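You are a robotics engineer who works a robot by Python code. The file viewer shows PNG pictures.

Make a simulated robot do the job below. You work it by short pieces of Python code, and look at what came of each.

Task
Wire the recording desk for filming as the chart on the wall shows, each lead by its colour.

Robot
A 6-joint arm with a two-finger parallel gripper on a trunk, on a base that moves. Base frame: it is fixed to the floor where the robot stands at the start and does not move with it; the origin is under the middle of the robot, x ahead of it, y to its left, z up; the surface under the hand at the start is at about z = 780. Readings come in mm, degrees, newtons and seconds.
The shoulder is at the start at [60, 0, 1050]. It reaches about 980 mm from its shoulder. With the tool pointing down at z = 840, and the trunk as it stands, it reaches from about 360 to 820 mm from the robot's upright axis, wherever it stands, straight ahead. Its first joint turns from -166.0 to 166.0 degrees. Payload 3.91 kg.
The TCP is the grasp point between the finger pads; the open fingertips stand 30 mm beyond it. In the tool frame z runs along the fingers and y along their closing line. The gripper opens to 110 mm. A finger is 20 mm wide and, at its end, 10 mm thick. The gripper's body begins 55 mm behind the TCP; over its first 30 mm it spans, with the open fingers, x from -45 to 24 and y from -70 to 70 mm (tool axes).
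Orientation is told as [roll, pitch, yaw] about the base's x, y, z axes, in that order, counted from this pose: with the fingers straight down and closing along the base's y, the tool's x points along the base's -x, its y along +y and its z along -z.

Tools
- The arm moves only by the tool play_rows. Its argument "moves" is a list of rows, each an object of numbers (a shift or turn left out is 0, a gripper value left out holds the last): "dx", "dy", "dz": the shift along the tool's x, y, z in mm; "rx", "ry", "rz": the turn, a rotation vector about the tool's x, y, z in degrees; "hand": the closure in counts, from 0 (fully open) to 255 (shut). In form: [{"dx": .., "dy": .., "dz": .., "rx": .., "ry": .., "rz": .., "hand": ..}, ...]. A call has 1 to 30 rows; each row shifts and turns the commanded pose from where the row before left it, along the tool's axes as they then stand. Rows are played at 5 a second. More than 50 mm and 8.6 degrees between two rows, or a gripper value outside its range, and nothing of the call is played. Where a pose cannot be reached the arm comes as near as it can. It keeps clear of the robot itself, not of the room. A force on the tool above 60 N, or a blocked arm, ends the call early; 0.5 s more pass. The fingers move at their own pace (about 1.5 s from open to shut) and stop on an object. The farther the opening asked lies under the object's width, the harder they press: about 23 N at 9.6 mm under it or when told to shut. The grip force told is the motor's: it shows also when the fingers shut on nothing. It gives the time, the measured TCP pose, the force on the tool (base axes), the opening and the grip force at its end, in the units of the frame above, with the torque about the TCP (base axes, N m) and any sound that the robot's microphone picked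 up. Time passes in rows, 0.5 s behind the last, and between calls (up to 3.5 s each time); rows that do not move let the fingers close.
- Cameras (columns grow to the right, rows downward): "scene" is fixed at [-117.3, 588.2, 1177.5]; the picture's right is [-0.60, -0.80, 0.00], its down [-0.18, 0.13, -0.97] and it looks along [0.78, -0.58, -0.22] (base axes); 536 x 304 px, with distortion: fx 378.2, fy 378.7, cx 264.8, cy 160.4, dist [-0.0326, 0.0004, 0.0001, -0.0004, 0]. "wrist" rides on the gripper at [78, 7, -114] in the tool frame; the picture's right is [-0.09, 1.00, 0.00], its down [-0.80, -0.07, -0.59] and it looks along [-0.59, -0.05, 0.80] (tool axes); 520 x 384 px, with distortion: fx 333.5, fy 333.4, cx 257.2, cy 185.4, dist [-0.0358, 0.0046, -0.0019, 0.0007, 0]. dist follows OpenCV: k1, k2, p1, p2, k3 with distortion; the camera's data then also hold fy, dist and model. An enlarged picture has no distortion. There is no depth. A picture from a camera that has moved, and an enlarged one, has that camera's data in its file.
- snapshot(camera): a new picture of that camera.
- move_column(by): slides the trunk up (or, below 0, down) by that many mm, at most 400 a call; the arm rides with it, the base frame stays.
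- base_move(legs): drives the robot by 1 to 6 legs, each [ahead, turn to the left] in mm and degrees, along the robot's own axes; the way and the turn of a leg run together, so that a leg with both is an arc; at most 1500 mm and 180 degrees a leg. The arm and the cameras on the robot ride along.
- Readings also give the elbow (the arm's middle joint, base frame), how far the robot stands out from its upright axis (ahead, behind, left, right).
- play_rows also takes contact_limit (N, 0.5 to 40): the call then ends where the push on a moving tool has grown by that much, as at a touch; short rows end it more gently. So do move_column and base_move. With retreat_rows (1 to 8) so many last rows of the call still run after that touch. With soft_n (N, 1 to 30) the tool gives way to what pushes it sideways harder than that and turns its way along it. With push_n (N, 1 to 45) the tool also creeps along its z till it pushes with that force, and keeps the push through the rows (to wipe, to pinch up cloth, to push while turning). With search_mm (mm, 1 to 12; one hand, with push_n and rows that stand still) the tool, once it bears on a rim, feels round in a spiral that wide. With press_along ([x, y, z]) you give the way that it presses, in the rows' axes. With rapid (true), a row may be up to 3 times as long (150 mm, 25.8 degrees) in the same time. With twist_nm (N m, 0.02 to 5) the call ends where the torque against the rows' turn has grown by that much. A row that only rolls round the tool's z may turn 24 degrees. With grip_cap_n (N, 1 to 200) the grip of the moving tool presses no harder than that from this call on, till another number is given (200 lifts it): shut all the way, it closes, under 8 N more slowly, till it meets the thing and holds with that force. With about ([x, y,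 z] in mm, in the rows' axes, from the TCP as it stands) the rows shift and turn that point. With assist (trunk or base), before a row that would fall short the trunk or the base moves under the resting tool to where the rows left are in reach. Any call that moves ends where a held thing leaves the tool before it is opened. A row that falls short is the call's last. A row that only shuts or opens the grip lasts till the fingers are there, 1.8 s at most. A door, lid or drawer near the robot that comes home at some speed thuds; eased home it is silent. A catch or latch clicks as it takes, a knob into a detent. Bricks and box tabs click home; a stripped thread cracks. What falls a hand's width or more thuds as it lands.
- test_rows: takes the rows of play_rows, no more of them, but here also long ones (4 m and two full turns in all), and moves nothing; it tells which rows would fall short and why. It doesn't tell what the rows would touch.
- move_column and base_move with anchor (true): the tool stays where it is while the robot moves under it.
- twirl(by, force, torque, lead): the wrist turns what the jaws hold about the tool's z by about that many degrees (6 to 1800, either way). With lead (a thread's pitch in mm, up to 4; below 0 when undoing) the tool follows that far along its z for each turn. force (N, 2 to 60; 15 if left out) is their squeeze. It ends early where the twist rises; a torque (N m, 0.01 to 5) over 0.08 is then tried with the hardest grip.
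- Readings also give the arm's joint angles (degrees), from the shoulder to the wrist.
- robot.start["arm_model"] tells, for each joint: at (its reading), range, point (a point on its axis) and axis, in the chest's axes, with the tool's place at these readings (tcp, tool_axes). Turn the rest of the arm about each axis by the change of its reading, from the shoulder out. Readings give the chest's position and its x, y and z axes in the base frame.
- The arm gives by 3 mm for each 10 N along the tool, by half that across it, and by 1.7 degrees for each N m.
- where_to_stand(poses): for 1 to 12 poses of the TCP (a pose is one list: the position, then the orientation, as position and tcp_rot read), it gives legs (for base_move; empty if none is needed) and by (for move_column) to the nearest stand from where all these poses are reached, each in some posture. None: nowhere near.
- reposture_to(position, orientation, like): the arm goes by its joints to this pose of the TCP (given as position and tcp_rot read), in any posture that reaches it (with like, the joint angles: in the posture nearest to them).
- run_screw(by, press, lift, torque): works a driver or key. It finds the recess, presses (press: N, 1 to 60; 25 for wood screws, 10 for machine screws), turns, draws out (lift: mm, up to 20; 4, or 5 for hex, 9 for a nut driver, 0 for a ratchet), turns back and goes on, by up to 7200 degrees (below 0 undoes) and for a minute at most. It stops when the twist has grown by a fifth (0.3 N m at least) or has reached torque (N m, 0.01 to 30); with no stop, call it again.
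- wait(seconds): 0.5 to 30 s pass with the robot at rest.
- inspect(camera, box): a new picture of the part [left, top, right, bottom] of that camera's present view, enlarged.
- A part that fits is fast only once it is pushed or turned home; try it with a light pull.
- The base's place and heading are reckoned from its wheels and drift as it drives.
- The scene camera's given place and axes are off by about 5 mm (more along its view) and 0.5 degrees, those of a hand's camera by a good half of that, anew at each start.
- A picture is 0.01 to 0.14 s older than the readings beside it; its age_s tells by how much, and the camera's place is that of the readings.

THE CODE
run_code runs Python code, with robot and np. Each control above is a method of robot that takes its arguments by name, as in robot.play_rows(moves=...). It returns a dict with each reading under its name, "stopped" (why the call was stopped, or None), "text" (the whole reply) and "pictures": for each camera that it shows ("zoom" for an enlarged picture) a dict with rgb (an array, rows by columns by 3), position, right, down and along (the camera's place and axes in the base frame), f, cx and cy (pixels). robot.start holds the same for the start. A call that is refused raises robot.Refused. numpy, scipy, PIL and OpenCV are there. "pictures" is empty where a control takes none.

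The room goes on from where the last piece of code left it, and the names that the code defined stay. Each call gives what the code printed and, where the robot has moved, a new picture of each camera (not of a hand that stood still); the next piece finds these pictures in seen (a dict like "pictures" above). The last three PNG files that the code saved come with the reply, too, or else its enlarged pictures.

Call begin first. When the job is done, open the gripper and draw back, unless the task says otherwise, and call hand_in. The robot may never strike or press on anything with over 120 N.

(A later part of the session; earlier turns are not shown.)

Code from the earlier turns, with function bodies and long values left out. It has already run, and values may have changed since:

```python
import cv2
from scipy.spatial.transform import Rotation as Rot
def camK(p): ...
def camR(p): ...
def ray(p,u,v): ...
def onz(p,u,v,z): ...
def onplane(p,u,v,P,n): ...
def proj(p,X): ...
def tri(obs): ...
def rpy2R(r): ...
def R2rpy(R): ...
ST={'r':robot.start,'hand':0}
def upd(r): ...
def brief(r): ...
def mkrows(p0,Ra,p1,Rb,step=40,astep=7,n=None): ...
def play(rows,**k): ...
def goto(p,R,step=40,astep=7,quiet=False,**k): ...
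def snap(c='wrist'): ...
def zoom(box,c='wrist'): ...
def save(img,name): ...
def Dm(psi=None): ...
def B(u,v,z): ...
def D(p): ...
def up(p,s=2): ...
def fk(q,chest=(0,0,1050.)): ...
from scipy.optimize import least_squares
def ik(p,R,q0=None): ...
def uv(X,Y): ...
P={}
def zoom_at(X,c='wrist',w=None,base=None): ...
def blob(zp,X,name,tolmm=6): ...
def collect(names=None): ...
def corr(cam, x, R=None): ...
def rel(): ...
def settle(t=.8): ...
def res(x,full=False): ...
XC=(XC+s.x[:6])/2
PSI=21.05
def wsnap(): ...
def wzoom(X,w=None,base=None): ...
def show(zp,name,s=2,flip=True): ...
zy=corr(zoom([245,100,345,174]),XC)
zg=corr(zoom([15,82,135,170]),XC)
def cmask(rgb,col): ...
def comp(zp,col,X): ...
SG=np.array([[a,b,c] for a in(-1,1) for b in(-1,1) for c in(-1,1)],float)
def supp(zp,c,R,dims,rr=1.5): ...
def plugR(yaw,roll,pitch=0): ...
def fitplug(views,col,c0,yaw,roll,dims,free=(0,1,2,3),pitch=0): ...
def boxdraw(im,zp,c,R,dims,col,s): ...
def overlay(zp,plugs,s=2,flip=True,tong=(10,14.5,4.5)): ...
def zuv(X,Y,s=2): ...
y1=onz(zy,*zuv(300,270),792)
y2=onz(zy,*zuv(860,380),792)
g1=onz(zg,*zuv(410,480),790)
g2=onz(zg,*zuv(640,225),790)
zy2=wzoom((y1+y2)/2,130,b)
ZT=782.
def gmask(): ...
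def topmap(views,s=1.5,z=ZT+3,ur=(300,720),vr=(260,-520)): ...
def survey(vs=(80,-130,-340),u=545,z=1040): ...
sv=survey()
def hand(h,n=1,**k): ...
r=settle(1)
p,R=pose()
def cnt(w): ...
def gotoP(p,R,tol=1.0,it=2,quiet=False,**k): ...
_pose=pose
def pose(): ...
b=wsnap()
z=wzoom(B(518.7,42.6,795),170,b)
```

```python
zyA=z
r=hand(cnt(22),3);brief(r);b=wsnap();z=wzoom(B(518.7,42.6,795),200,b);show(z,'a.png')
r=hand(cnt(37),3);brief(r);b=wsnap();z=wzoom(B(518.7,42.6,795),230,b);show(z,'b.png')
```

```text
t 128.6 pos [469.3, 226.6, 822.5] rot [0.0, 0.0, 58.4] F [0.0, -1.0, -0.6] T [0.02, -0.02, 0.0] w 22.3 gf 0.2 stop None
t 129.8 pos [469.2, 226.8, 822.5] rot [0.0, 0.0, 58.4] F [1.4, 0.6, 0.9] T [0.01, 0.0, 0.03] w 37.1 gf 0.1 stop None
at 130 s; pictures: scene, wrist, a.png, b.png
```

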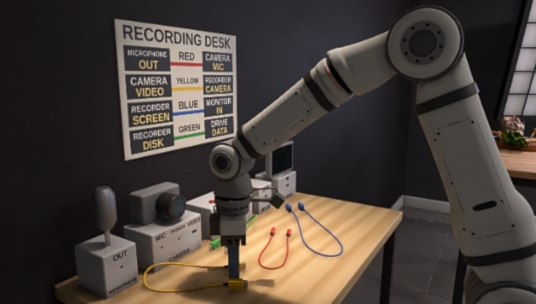

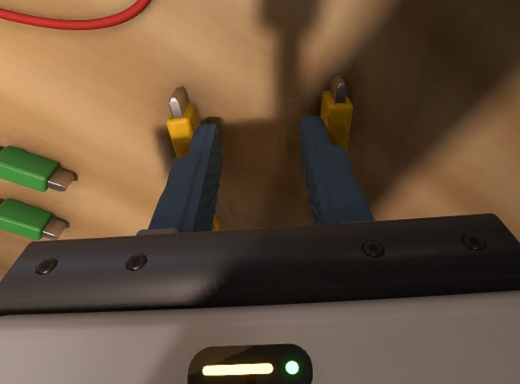

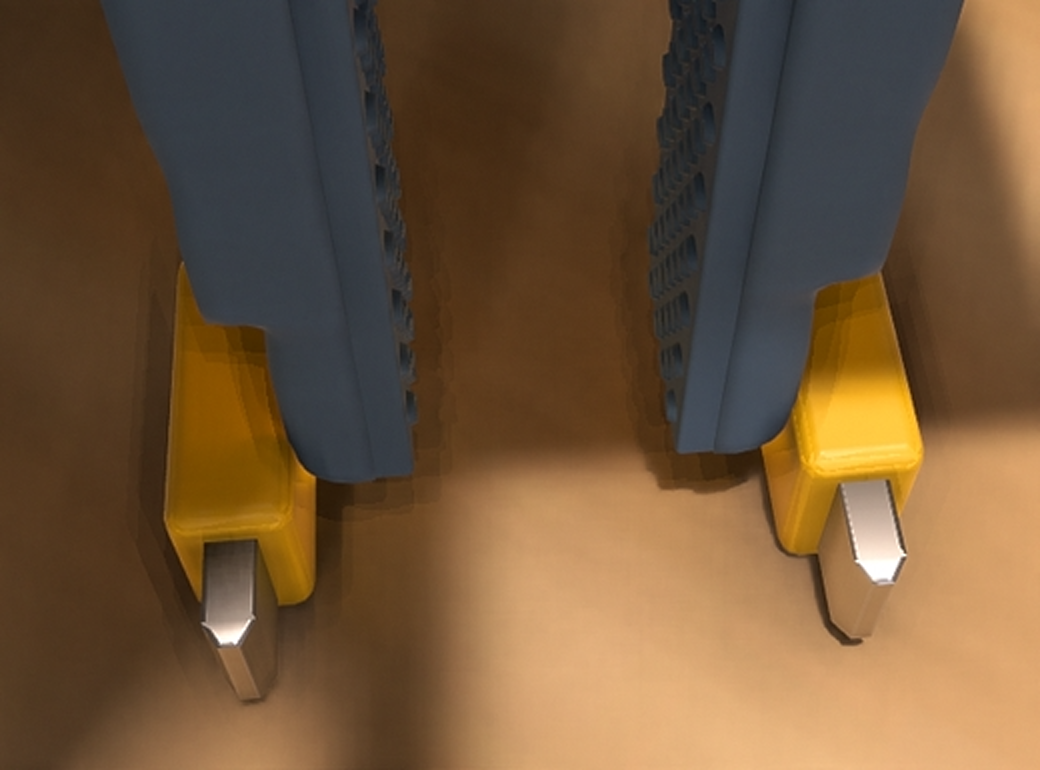

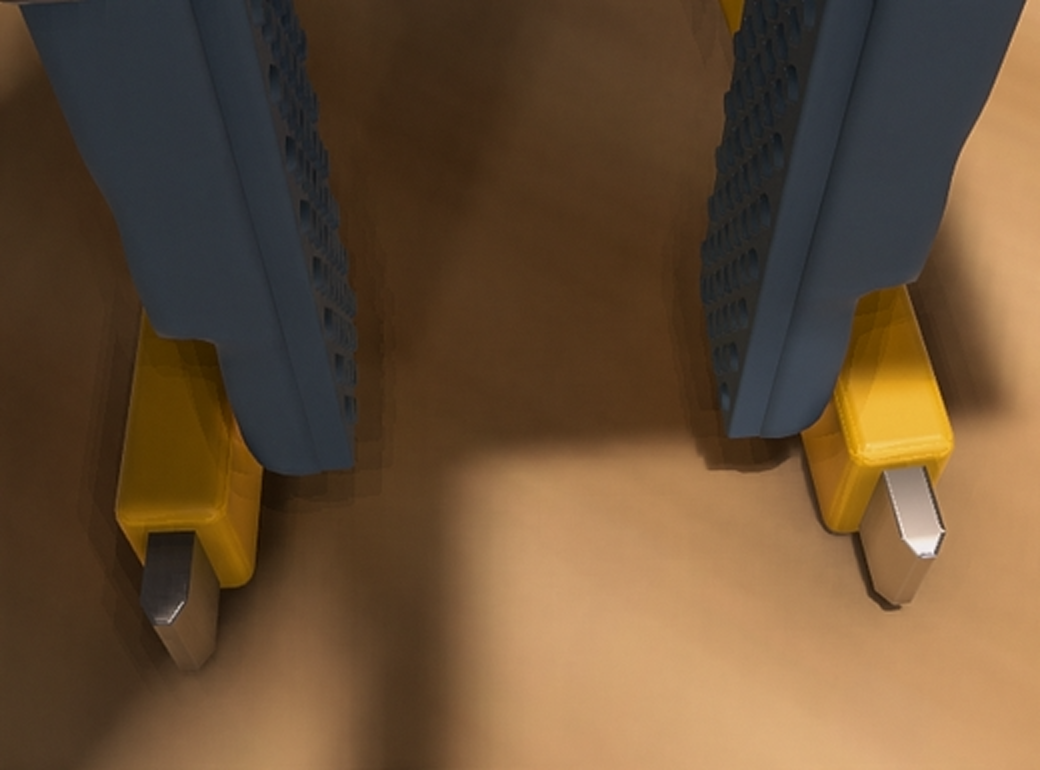

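```python
hand(cnt(25),2)
p,R=pose();goto(p+[0,0,45],R,quiet=True);hand(cnt(70),2);settle(.5)
b=wsnap();zy3=wzoom(B(518.7,42.6,792),200,b)
ims=[]
for z in (zy,zy2,zy3,zg):
    m=cmask(z['rgb'],'y' if z is not zg else 'g');im=z['rgb'].copy()
    cv2.drawContours(im,cv2.findContours(m,cv2.RETR_LIST,cv2.CHAIN_APPROX_NONE)[0],-1,(0,0,255),1);ims.append(im[::-1,::-1][:380])
save(np.vstack([np.hstack(ims[:2]),np.hstack(ims[2:])]),'a.png')
for z,pts in ((zy,[(350,350),(930,420),(840,350),(600,300),(950,700),(200,550),(260,420)]),(zy2,[(620,260),(680,180),(300,640),(500,300),(350,740),(700,380)])):
    print([tuple(int(a) for a in z['rgb'][int(zuv(*q)[1]),int(zuv(*q)[0])]) for q in pts])
```

```text
[(171, 109, 20), (171, 111, 32), (210, 147, 11), (177, 129, 80), (77, 54, 31), (160, 124, 90), (191, 131, 18)]
[(126, 74, 2), (107, 72, 5), (42, 29, 16), (64, 42, 21), (61, 42, 24), (48, 31, 14)]
at 134 s; pictures: scene, wrist, a.png
```

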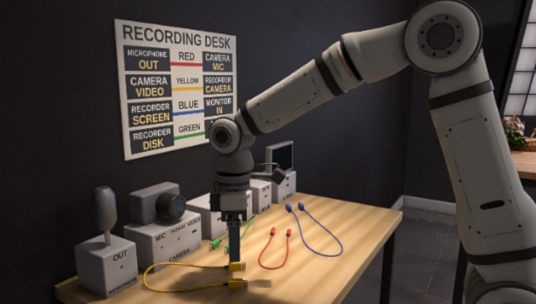

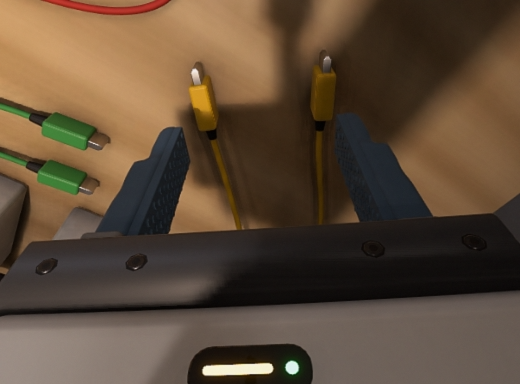

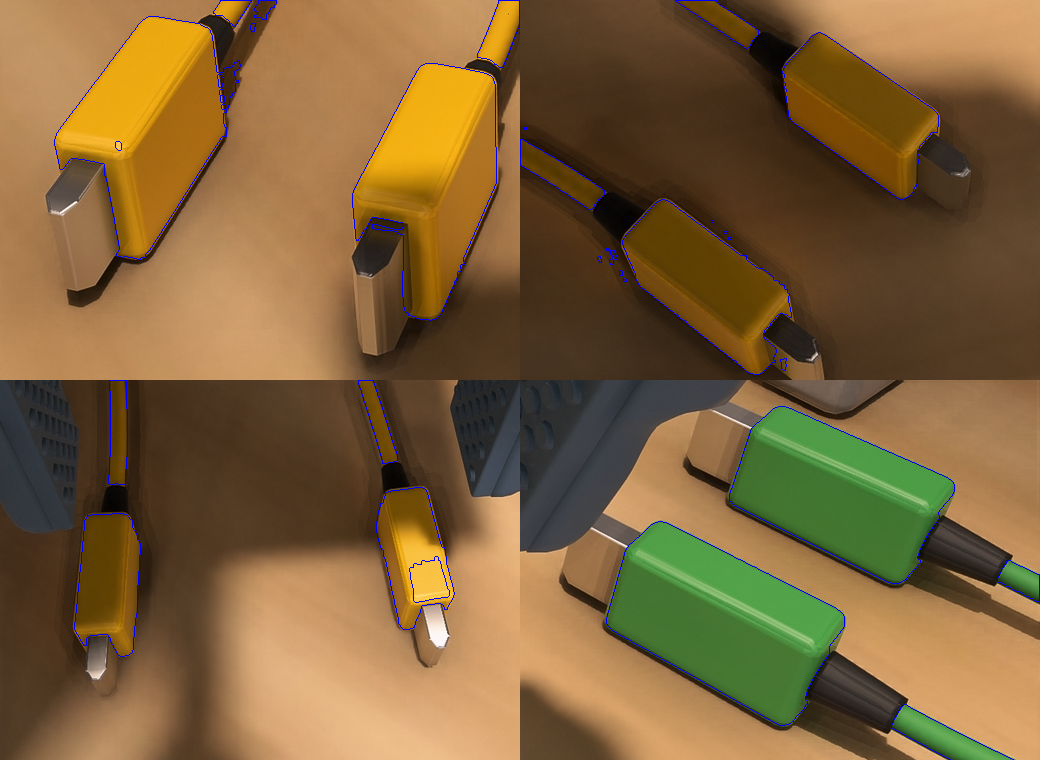

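```python
ANG=np.radians(np.arange(0,360,1.5));NN=np.c_[np.cos(ANG),np.sin(ANG)]
def cmask(rgb,col):
    f=rgb.astype(np.float32)+1;r,g,b=f[...,0],f[...,1],f[...,2]
    if col=='y': m=((b<0.22*r)&(g>0.5*r)&(r>62))|((b<0.33*r)&(r>150)&(g>0.5*r))
    if col=='g': m=(g>1.1*r)&(g>1.3*b)&(g>30)
    if col=='b': m=(b>1.3*r)&(b>1.35*g)&(b>45)
    if col=='r': m=(g<0.45*r)&(b<0.45*r)&(r>45)
    m=cv2.morphologyEx(m.astype(np.uint8),cv2.MORPH_OPEN,np.ones((3,3),np.uint8))
    return cv2.morphologyEx(m,cv2.MORPH_CLOSE,np.ones((3,3),np.uint8))
def hull_h(zp,c,R,dims,rr=1.5):
    if dims[2]<0:  # cylinder: length, diameter
        a=np.radians(np.arange(0,360,10));rr=1.
        pts=np.array([[sx*(dims[0]/2-rr),(dims[1]/2-rr)*np.cos(t),(dims[1]/2-rr)*np.sin(t)] for sx in(-1,1) for t in a])
    else: pts=SG*(np.array(dims)/2-rr)
    pts=c+pts@R.T;q=proj(zp,pts);d=(pts-zp['position'])@zp['along']
    return (q@NN.T+(rr*zp['f']/d)[:,None]).max(0),d.mean()/zp['f']
def fitplug(views,col,c0,yaw,roll,dims,free=(0,1,2,3),pitch=0,prior=None):
    x0=np.r_[c0,yaw,roll,pitch,dims].astype(float);free=list(free)
    cs=[comp(z,col,np.array(c0)) for z in views];cs=[c[::max(1,len(c)//200)] for c in cs]
    def f(y):
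        x=x0.copy();x[free]=y;o=[]
        for z,c in zip(views,cs):
            m,sc=hull_h(z,x[:3],plugR(x[3],x[4],x[5]),x[6:9]);o.append(((c@NN.T-m).max(1)+.5)*sc)
        if prior is not None: o.append(prior(x))
        return np.concatenate(o)
    y=x0[free]
    for loss,fs in (('soft_l1',.5),('cauchy',.3),('cauchy',.1)):
        s=least_squares(f,y,loss=loss,f_scale=fs);y=s.x
    x=x0.copy();x[free]=y
    return x,float(np.median(np.abs(s.fun)))
def pl(x): return (x[:3],plugR(*x[3:6]),x[6:9])
Y=[fitplug([zy,zy2],'y',c,-122,90,[27,20,10.5],free=range(9)) for c in (y1,y2)]
for x,e in Y: print(D(x[:3]),x[3:],e)
G=[fitplug([zg],'g',np.r_[c[:2],789],PSI+90,90,[30,17,11],free=[0,1,3,6,7,8]) for c in (g1,g2)]
for x,e in G: print(D(x[:3]),x[3:],e)
save(overlay(zy,[pl(x) for x,e in Y],tong=(8.5,14,4.5)),'a.png')
Y=[fitplug([zy3],'y',onz(zy3,*zuv(*q),791),-122,90,Y[0][0][6:],free=[0,1,2,3,4]) for q in ((210,410),(840,360))]
for x,e in Y: print(D(x[:3]),x[3:],e)
save(overlay(zy3,[pl(x) for x,e in Y],tong=(8.5,14,4.5)),'b.png')
```

```text
[507.18  59.13 792.93] [-121.04   90.24    0.28   27.68   19.5    10.55] 0.07146426530171746
[531.04  27.39 792.59] [-121.53   90.2     0.36   25.53   19.84   10.51] 0.09442448077044747
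[607.86 -50.92 789.  ] [118.2   90.     0.    28.29  17.07  10.25] 0.04432338100423363
[648.62 -45.93 789.  ] [116.83  90.     0.    28.36  17.04  10.29] 0.0593977773392378
[497.91  70.75 789.16] [-124.52   89.83    0.     27.68   19.5    10.55] 0.08090067045828703
[543.49  14.22 786.03] [-117.15   89.92    0.     27.68   19.5    10.55] 0.1745335566531705
at 134 s; pictures: a.png, b.png
```

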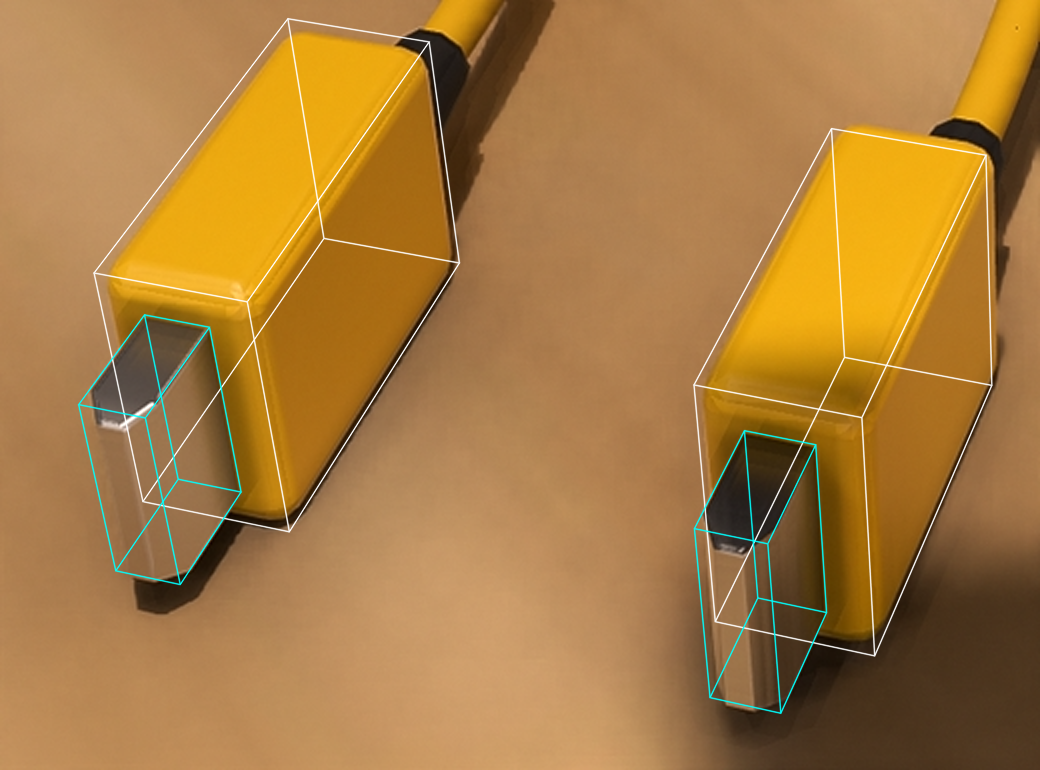

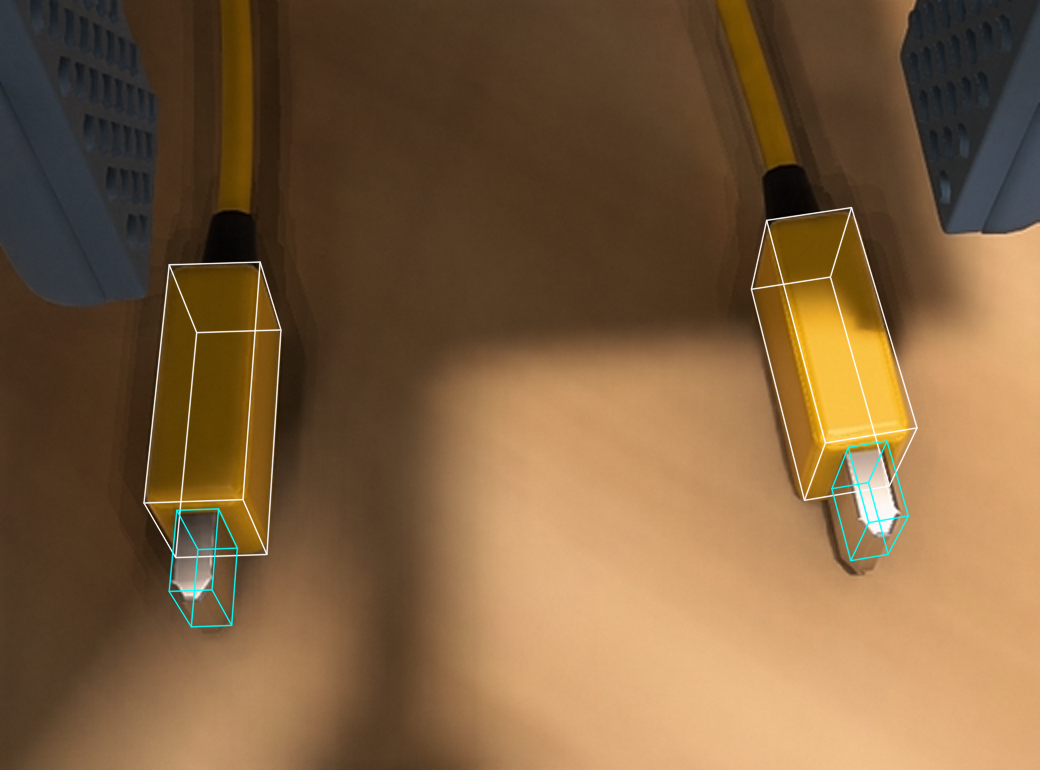

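```python
p,R=pose();goto(p+[0,0,10],R,quiet=True);r=hand(0,3);settle(.5);print(ST['r']['width'])
zl=corr(zoom([90,112,177,176]),XC);zr=corr(zoom([355,95,442,159]),XC)
show(zl,'a.png',flip=False);show(zr,'b.png',flip=False)
pT,RT=_pose()
```

```text
110.1
at 136 s; pictures: scene, wrist, a.png, b.png
```

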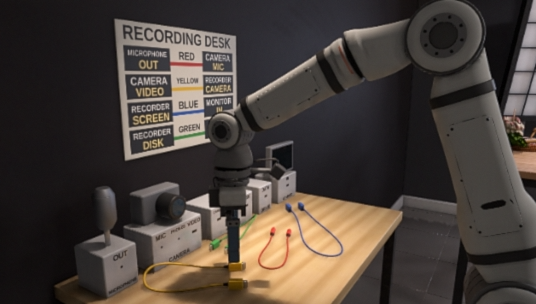

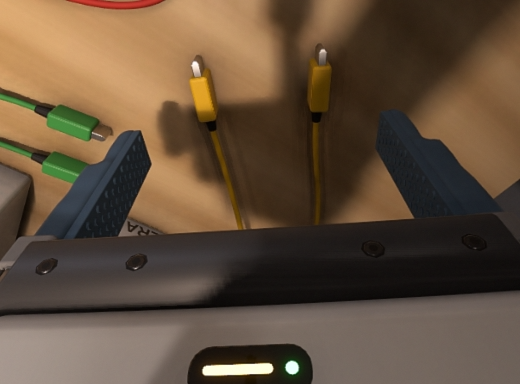

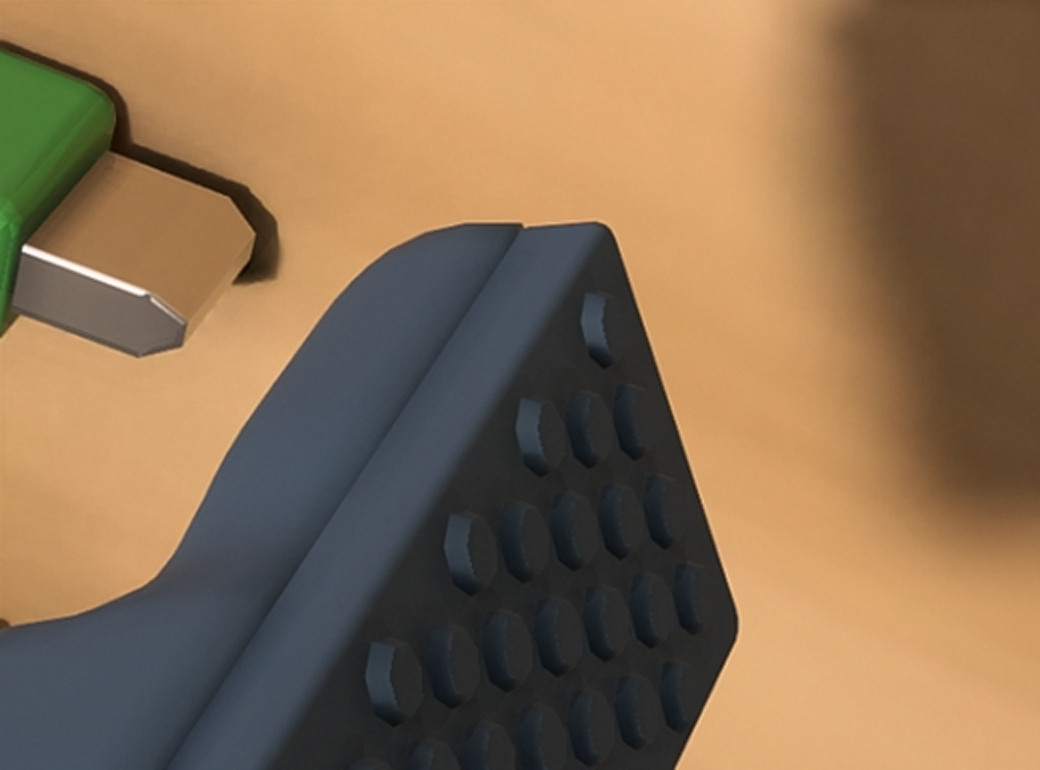

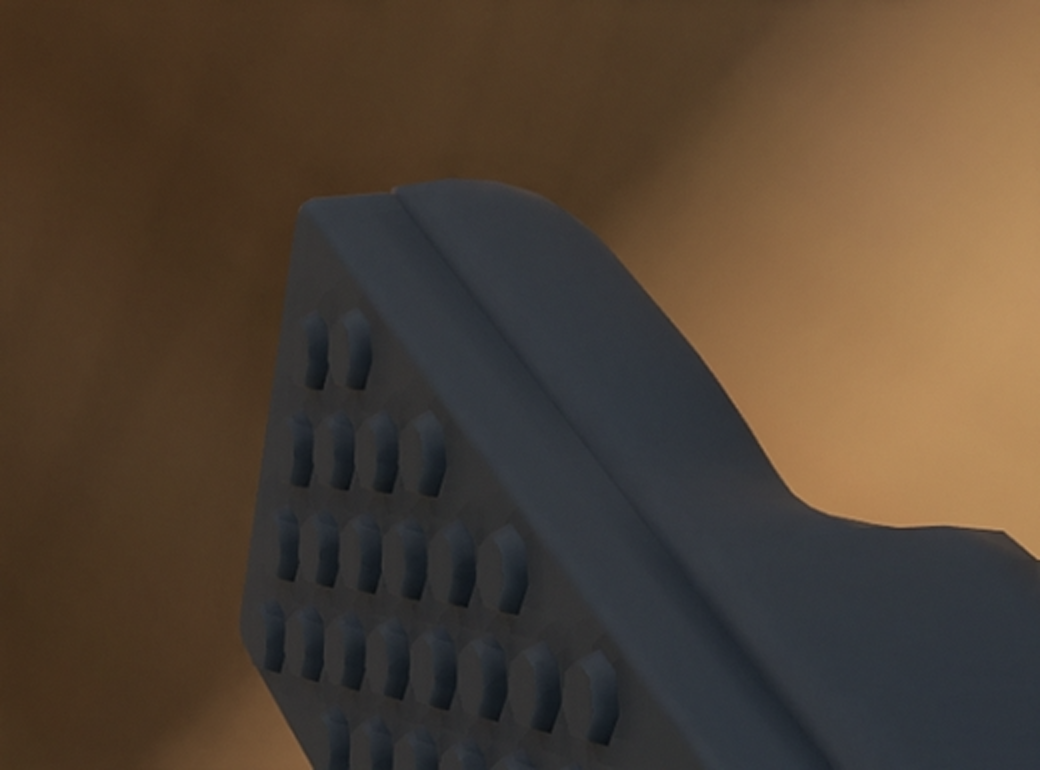

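```python
def toolray(z,X,Y):
    o,r=ray(z,(X+.5)/2-.5,(Y+.5)/2-.5);return RT.T@(o-pT),RT.T@r
for l,rr in (((612,222),(302,200)),((741,628),(239,642))):
    o,a=toolray(zl,*l);_,b=toolray(zr,*rr)
    for W in (110,111):
        A=np.c_[-a,b];t=np.linalg.lstsq(A,np.array([0,W,0.]),rcond=None)[0]
        print(W,o+a*t[0],o+b*t[1])
```

```text
110 [  8.69 -55.35  26.13] [ 8.73 54.65 26.15]
111 [  8.09 -55.9   27.4 ] [ 8.13 55.1  27.42]
110 [-10.37 -55.45  26.01] [-10.56  54.55  25.9 ]
111 [-11.15 -56.    27.28] [-11.34  55.    27.17]
at 136 s; pictures: none, as the robot has not moved
```

```python
FT=np.array([-1.5,-.45,27.3]);ZT=782.5
DIM=dict(y=[27.6,20,10.5],b=[27.6,20,10.5],g=[27.8,16.7,10.2])
def tcp_for(X,R,off=FT):
    if np.shape(R)==(3,): R=rpy2R(R)
    return np.array(X,float)-R@off
b=wsnap();z=wzoom(B(518.7,42.6,792),200,b)
Y=[fitplug([z],'y',np.r_[x[:2],ZT+10],x[3],90,DIM['y'],free=[0,1,3,4]) for x,e in Y]
for x,e in Y: print(D(x[:3]),x[3:],e)
x=Y[0][0];Rg=rpy2R([0,0,x[3]+180]);X=np.r_[x[:2],ZT+9.5]
print(ik(tcp_for(X,[-48,0,x[3]+180]),[-48,0,x[3]+180]))
hand(cnt(28))
gotoP(tcp_for(X+[0,0,25],Rg),Rg)
gotoP(tcp_for(X,Rg),Rg,it=1)
r=hand(255,3);brief(r)
b=wsnap();z=wzoom(X,120,b);show(z,'a.png')
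```

```text
[497.6   70.02 792.5 ] [-124.19   89.1     0.     27.6    20.     10.5 ] 0.08828214169675637
[541.15  13.79 792.5 ] [-118.71   90.88    0.     27.6    20.     10.5 ] 0.16294571216230966
(array([-55.24,  17.89,   0.  , 124.59, -61.6 ,  57.63,  43.87]), np.float64(4.045233865674653e-12))
at [496.51  69.22 844.51] [-0.07  0.06 55.77] err [ 0.4  -0.31  0.21] F [0.02, -0.14, -0.34]
at [495.65  69.19 818.95] [-0.13  0.07 55.71] err [-0.46 -0.34 -0.35] F [-0.01, -0.26, -0.21]
t 143.5 pos [437.5, 243.5, 819.3] rot [-0.1, 0.0, 55.7] F [-0.8, 0.2, 0.5] T [-0.02, 0.02, 0.01] w 10.1 gf 22.5 stop None
at 144 s; pictures: scene, wrist, a.png
```

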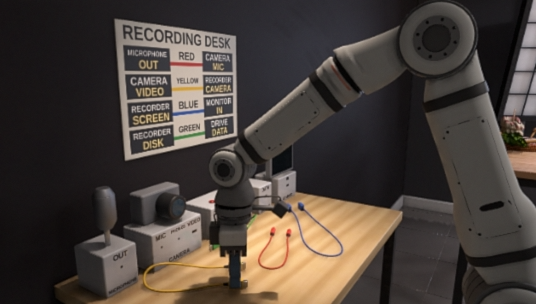

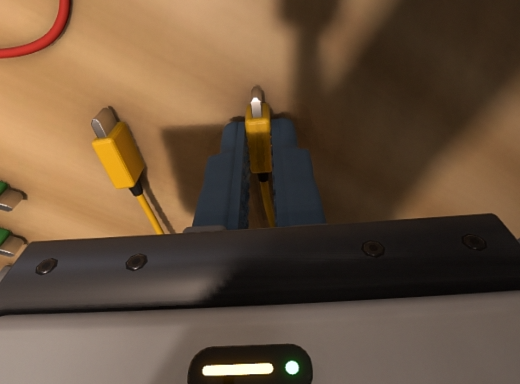

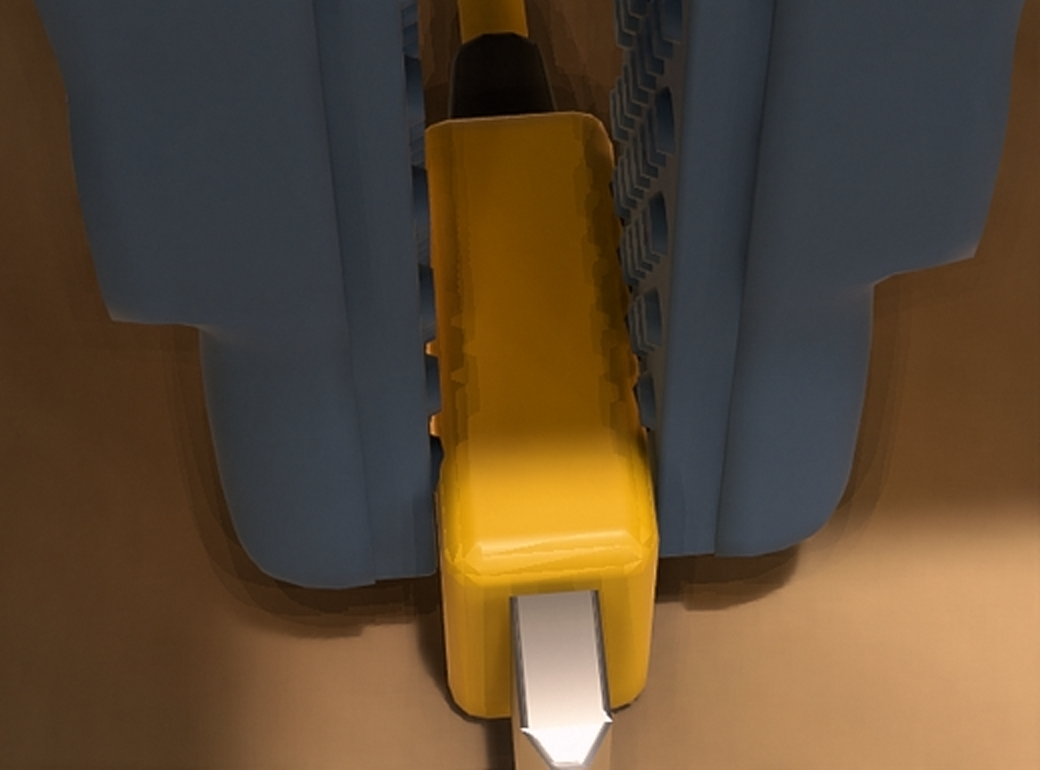

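```python
def path_rows(p0,Ra,X1,Rb,off,step=30,astep=6,n=None):
    # the tool point 'off' goes straight to X1 while the tool turns to Rb
    X0=p0+Ra@off;rv=Rot.from_matrix(Ra.T@Rb).as_rotvec()
    if n is None: n=max(1,int(np.ceil(np.linalg.norm(X1-X0)/step)),int(np.ceil(np.degrees(np.linalg.norm(rv))/astep)))
    rows=[];pc,Rc=p0,Ra
    for i in range(1,n+1):
        Rn=Ra@Rot.from_rotvec(rv*i/n).as_matrix();pn=X0+(X1-X0)*i/n-Rn@off
        rows+=mkrows(pc,Rc,pn,Rn,n=1);pc,Rc=pn,Rn
    return rows
def go(X,R,off=FT,step=30,astep=6,tol=None,it=2,quiet=False,**k):
    if np.shape(R)==(3,): R=rpy2R(R)
    X=np.array(X,float)
    for i in range(it+1):
        p0,Ra=pose();rows=path_rows(p0,Ra,X,R,off,step,astep)
        while rows:
            r=play(rows[:30],**k);rows=rows[30:]
            if r['stopped'] or 'out of reach' in r['text']: brief(r);return False
            for l in r['text'].split('\n'):
                if any(w in l.lower() for w in ('sound','click','thud','heard')): print('   !',l)
        settle(.5);pp,RR=pose();e=pp+RR@off-X
        if tol is None or np.linalg.norm(e)<tol: break
    if not quiet: print('at',D(pp+RR@off),R2rpy(RR),'err',D(e),'F',D(ST['r']['mean force']),'w',ST['r']['width'])
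    return True
def szoom(X,w=None,name=None):
    z=zoom_at(np.array(X,float),'scene',w)
    if name: show(z,name,flip=False)
    return z
yaw=x[3]+180
go(X+[0,0,9],[0,0,yaw])
go(X+[0,0,9],[-48,0,yaw],contact_limit=6)
szoom(B(560,90,800),150,'a.png')
b=wsnap();z=wzoom(X,200,b);show(z,'b.png')
```

```text
at [497.51  70.03 802.66] [-0.07  0.05 55.73] err [-0.09  0.02  1.66] F [ 0.13  0.27 -0.04] w 10.1
at [498.6   69.91 799.76] [-48.    -0.01  56.13] err [ 1.   -0.11 -1.24] F [-0.17 -0.41 -0.1 ] w 10.1
at 147 s; pictures: scene, wrist, a.png, b.png
```

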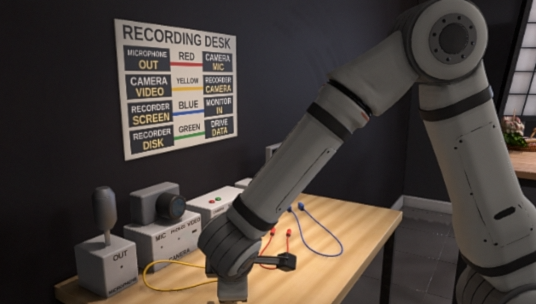

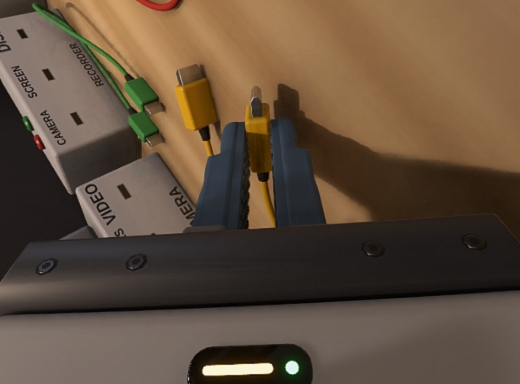

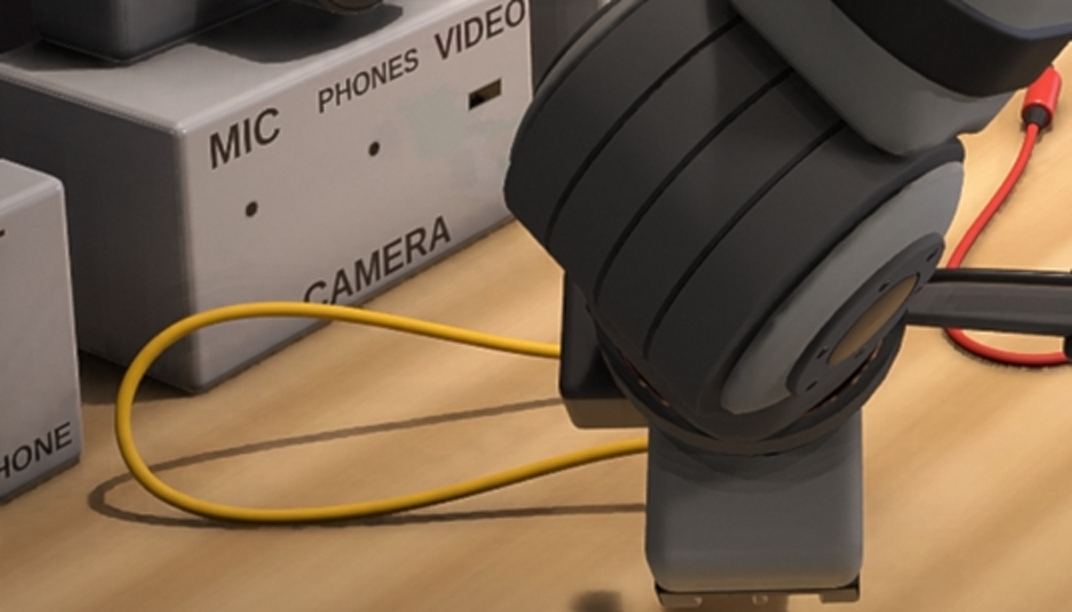

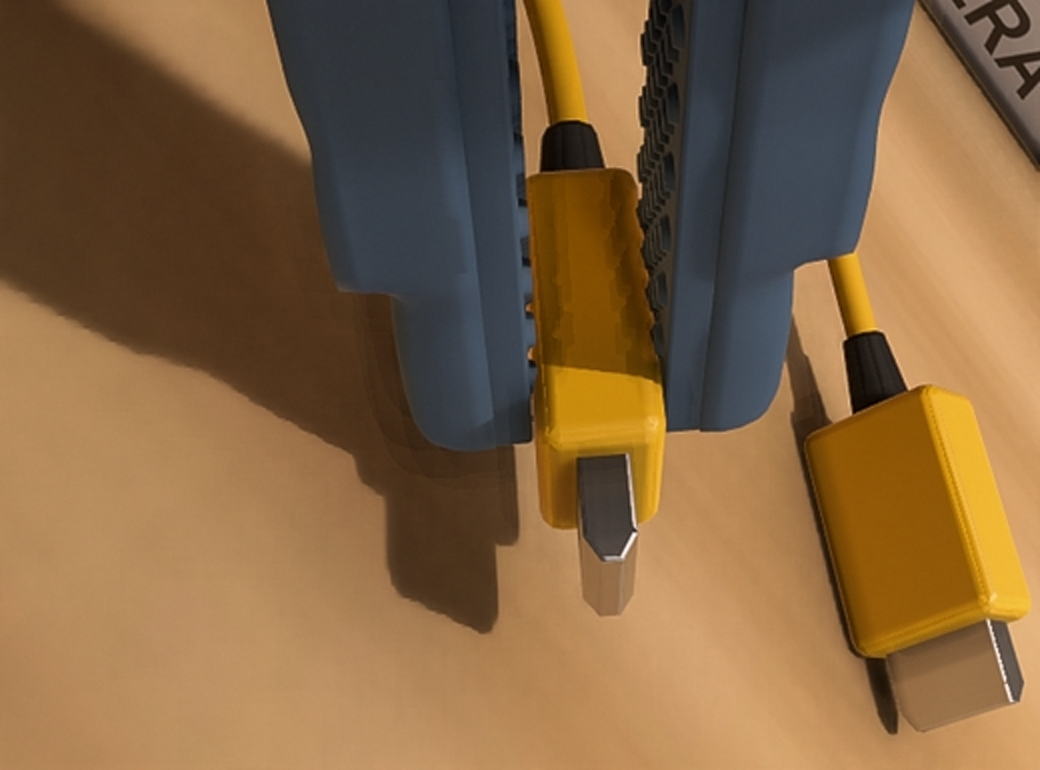

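```python
p,R=pose();Xc=p+R@FT
go([Xc[0],Xc[1],ZT+14.5],R,contact_limit=4)
r=hand(cnt(16),2);brief(r)
b=wsnap();z=wzoom(X,200,b);show(z,'a.png')
r=play([dict(dz=-5.)]*3+[dict(dz=-15.)]*2);brief(r);settle(1)
b=wsnap();z=wzoom(X,200,b);show(z,'b.png')
```

```text
at [498.27  70.02 796.09] [-48.02  -0.11  56.18] err [-0.34  0.11 -0.91] F [ 0.05  0.09 -0.39] w 10.1
t 149.2 pos [422.6, 254.8, 813.9] rot [-48.1, -0.2, 56.2] F [0.2, 0.4, 0.1] T [-0.01, -0.02, 0.0] w 16.1 gf 0.0 stop None
t 150.7 pos [391.9, 275.1, 844.3] rot [-47.9, 0.0, 56.3] F [-0.6, -0.7, -0.2] T [0.01, -0.03, -0.04] w 16.1 gf 0.0 stop None
at 152 s; pictures: scene, wrist, a.png, b.png
```

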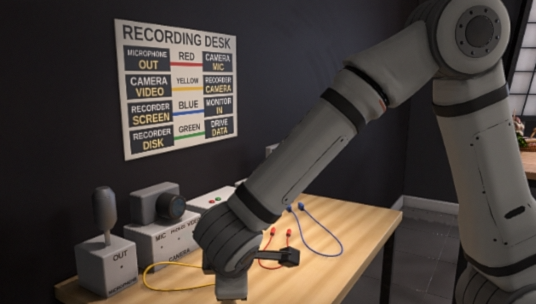

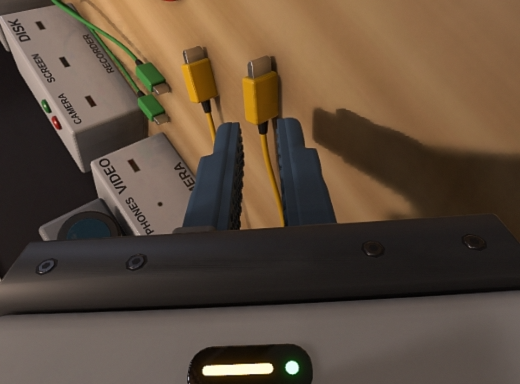

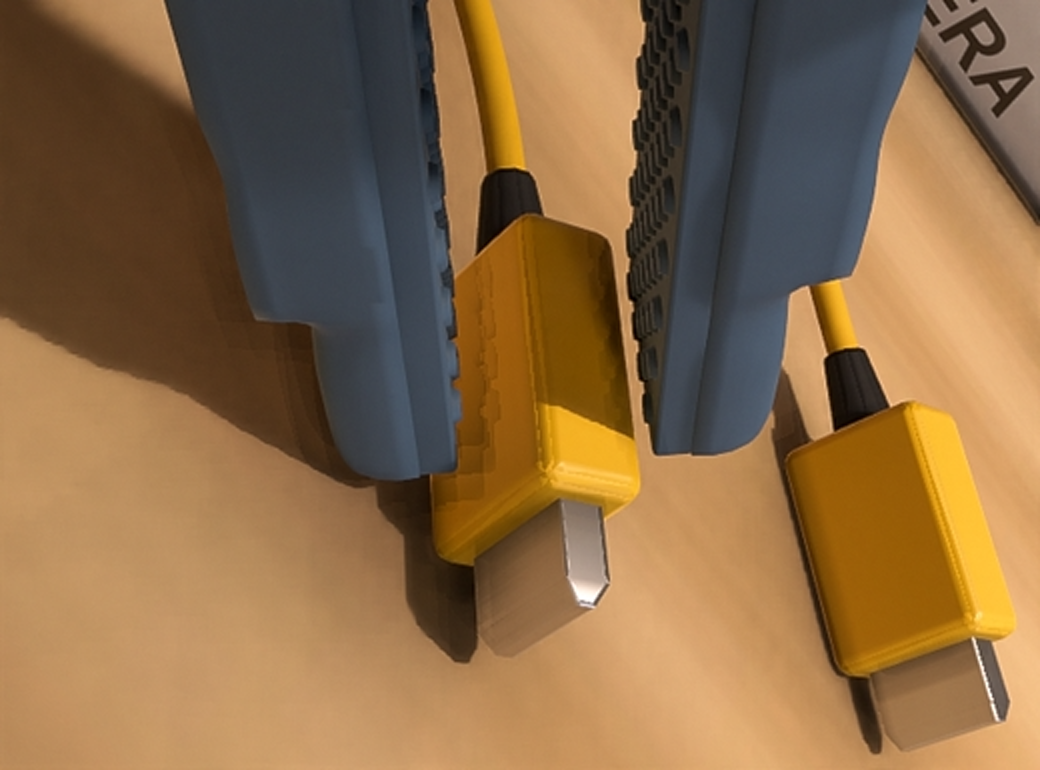

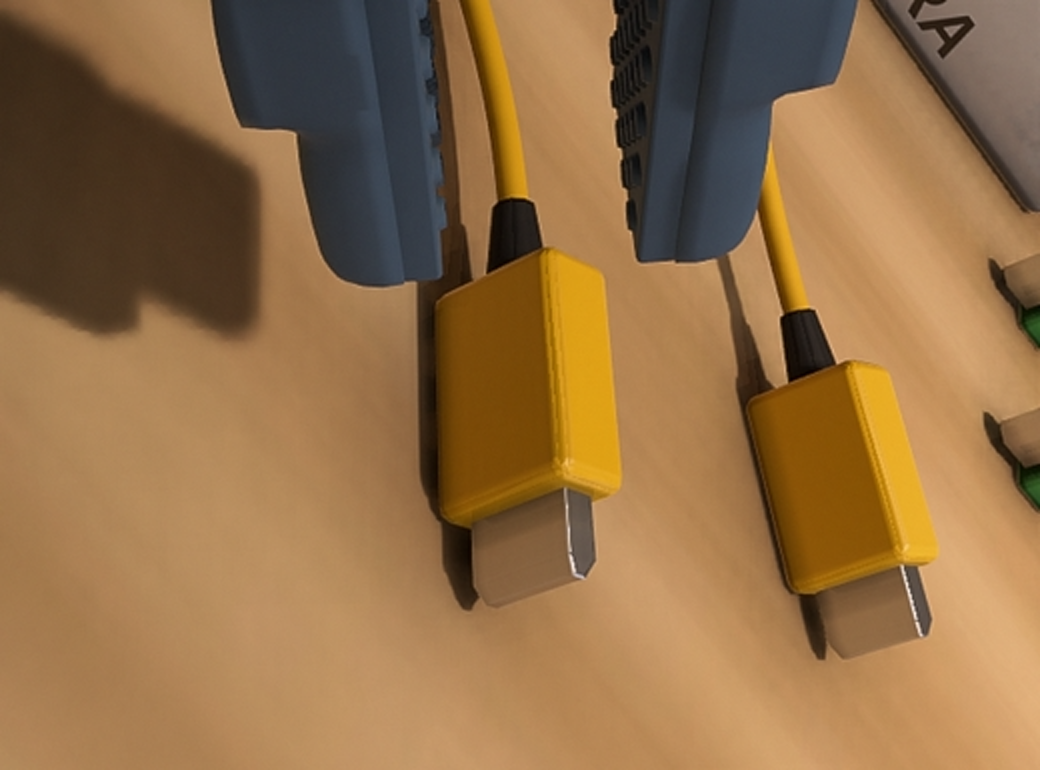

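```python
go(X+[0,0,50],[0,0,yaw]);hand(cnt(40))
def refit(x,col,w=120,free=(0,1,3,4),roll=None,name=None):
    b=wsnap();z=wzoom(x[:3],w,b)
    roll=x[4] if roll is None else roll
    dims=DIM[col];hh=(abs(np.sin(np.radians(roll)))*dims[1]+abs(np.cos(np.radians(roll)))*dims[2])/2 if dims[2]>0 else dims[1]/2
    m=cmask(z['rgb'],col);c=comp(z,col,x[:3]);c0=onz(z,*((c.max(0)+c.min(0))/2),ZT+hh)
    x,e=fitplug([z],col,c0,x[3],roll,dims,free=free)
    print('plug',D(x[:3]),'yaw',round(x[3],1),'(desk',round(x[3]-PSI,1),') roll',round(x[4],1),'pitch',round(x[5],1),'e',round(e,2))
    if name: save(overlay(z,[pl(x)],tong=TONG[col]),name)
    return x
TONG=dict(y=(8.5,14,4.5),b=(8.5,14,4.5),g=(8.5,12,4.5),r=(12,3.5,3.5))
x=refit(x,'y',name='a.png')
yaw=x[3]+180;X=np.r_[x[:2],ZT+9.5]
print(ik(tcp_for(X,[48,0,yaw]),[48,0,yaw]))
hand(cnt(28));go(X+[0,0,20],[0,0,yaw],tol=1);go(X,[0,0,yaw],tol=1.2,it=1)
brief(hand(255,3))
go(X+[0,0,9],[0,0,yaw])
go(X+[0,0,9],[48,0,yaw],contact_limit=6)
szoom(B(560,90,800),150,'b.png')
```

```text
at [500.57  70.71 842.13] [ 0.18 -0.21 55.8 ] err [2.97 0.7  0.13] F [ 0.16 -0.08  0.31] w 16.1
plug [499.12  66.81 792.58] yaw -126.5 (desk -147.5 ) roll 90.1 pitch 0.0 e 0.08
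(array([-14.89,  31.37,   0.  , 101.25,  35.73,  83.6 , -54.66]), np.float64(2.9982279231084823e-10))
at [498.88  66.67 812.23] [ 0.2  -0.08 53.37] err [-0.24 -0.15  0.23] F [-0.07 -0.13  0.02] w 28.2
at [499.27  66.84 791.97] [-0.29  0.11 53.92] err [ 0.15  0.02 -0.03] F [ 0.17 -0.06 -0.22] w 28.2
t 160.5 pos [440.4, 241.0, 820.0] rot [-0.4, 0.1, 53.9] F [0.6, 0.0, 0.2] T [0.01, 0.01, -0.02] w 10.1 gf 23.8 stop None
at [498.66  67.84 801.52] [-0.34  0.2  53.41] err [-0.46  1.03  0.52] F [ 0.27 -0.2  -0.2 ] w 10.1
at [500.38  64.9  799.93] [48.51 -0.09 53.49] err [ 1.27 -1.91 -1.07] F [ 0.05 -0.05 -0.1 ] w 10.1
at 164 s; pictures: scene, wrist, a.png, b.png
```

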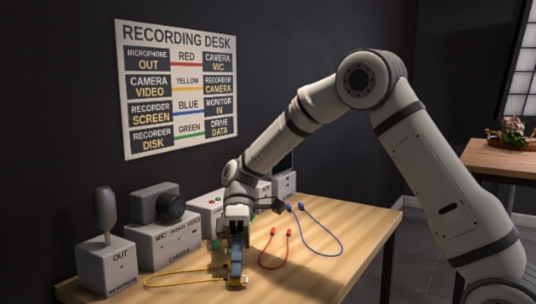

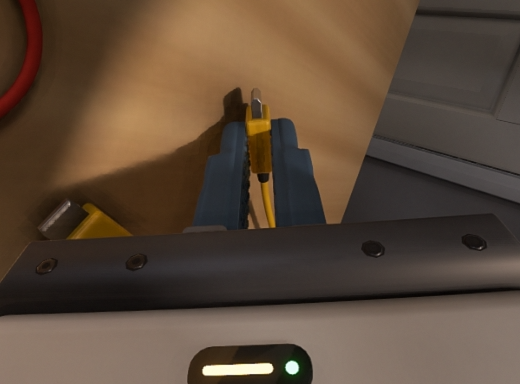

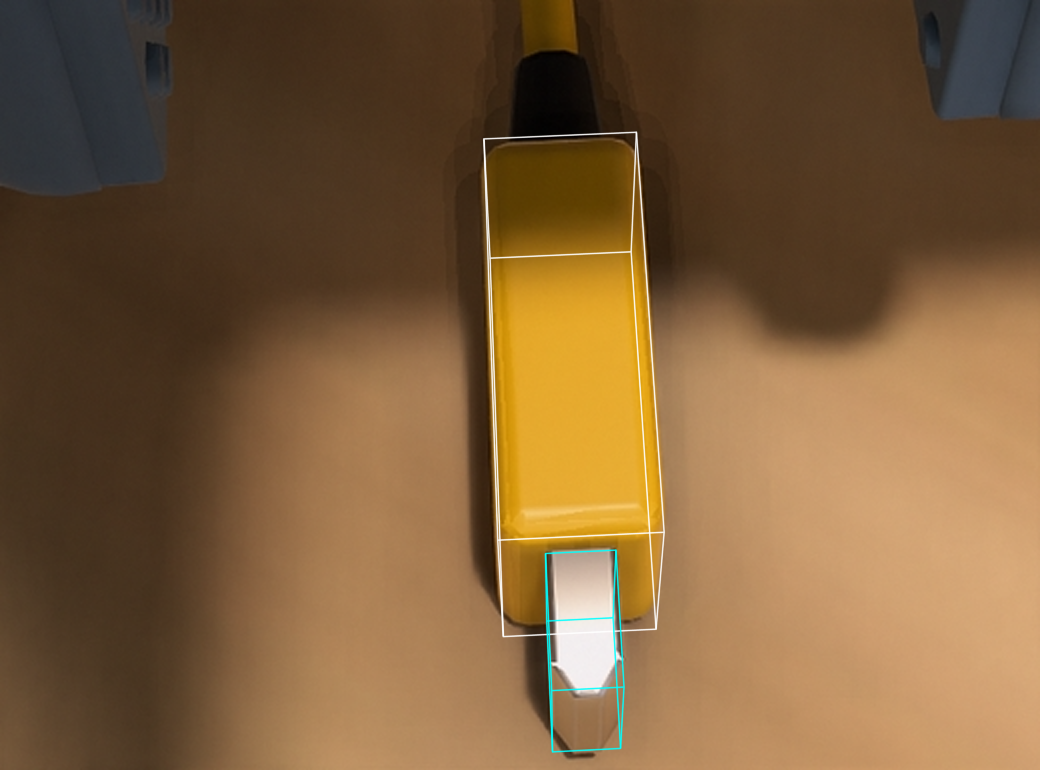

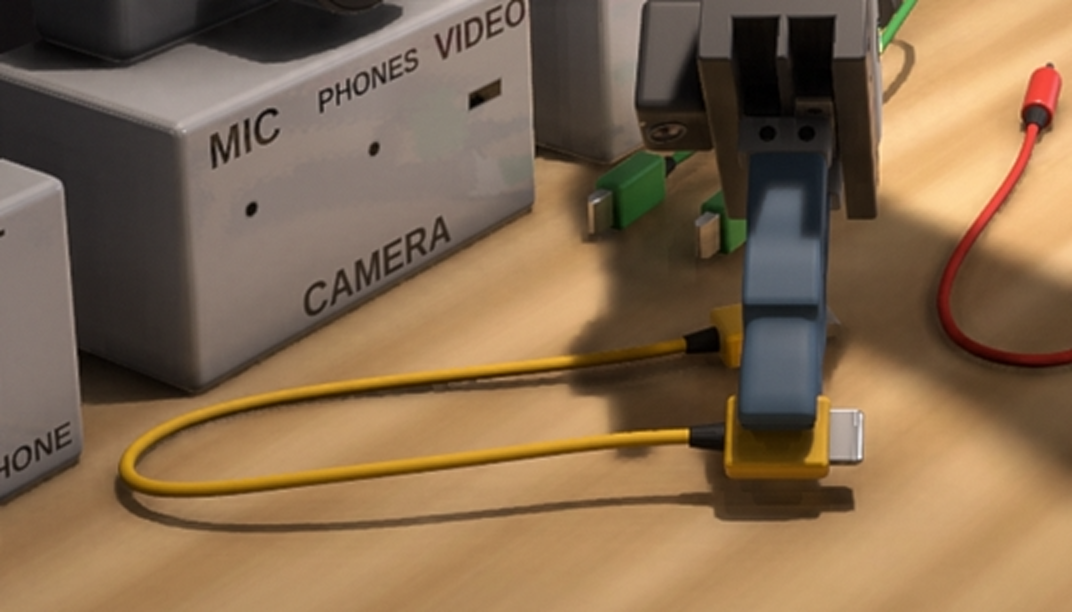

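```python
def release_rolled(h=14.5,w=16):
    p,R=pose();Xc=p+R@FT
    go([Xc[0],Xc[1],ZT+h],R,contact_limit=4)
    r=hand(cnt(w),2)
    r=play([dict(dz=-5.)]*3+[dict(dz=-15.)]*2);brief(r);settle(1)
release_rolled()
szoom(B(560,90,800),150,'b.png')
go(X+[0,0,70],[0,0,yaw]);hand(cnt(90))
b=wsnap();z=wzoom(B(520,40,790),220,b);show(z,'a.png')
```

```text
at [500.23  63.83 796.69] [48.46 -0.06 53.49] err [-0.15 -1.07 -0.31] F [-0.17  0.26 -0.27] w 10.1
t 167.6 pos [485.5, 206.6, 845.3] rot [48.4, -0.1, 53.5] F [-0.7, -0.1, 0.3] T [0.01, 0.0, 0.0] w 15.7 gf 0.1 stop None
at [500.66  66.12 862.45] [-0.11 -0.17 53.48] err [ 1.54 -0.69  0.45] F [-0.16 -0.08 -0.15] w 15.7
at 173 s; pictures: scene, wrist, b.png, a.png
```

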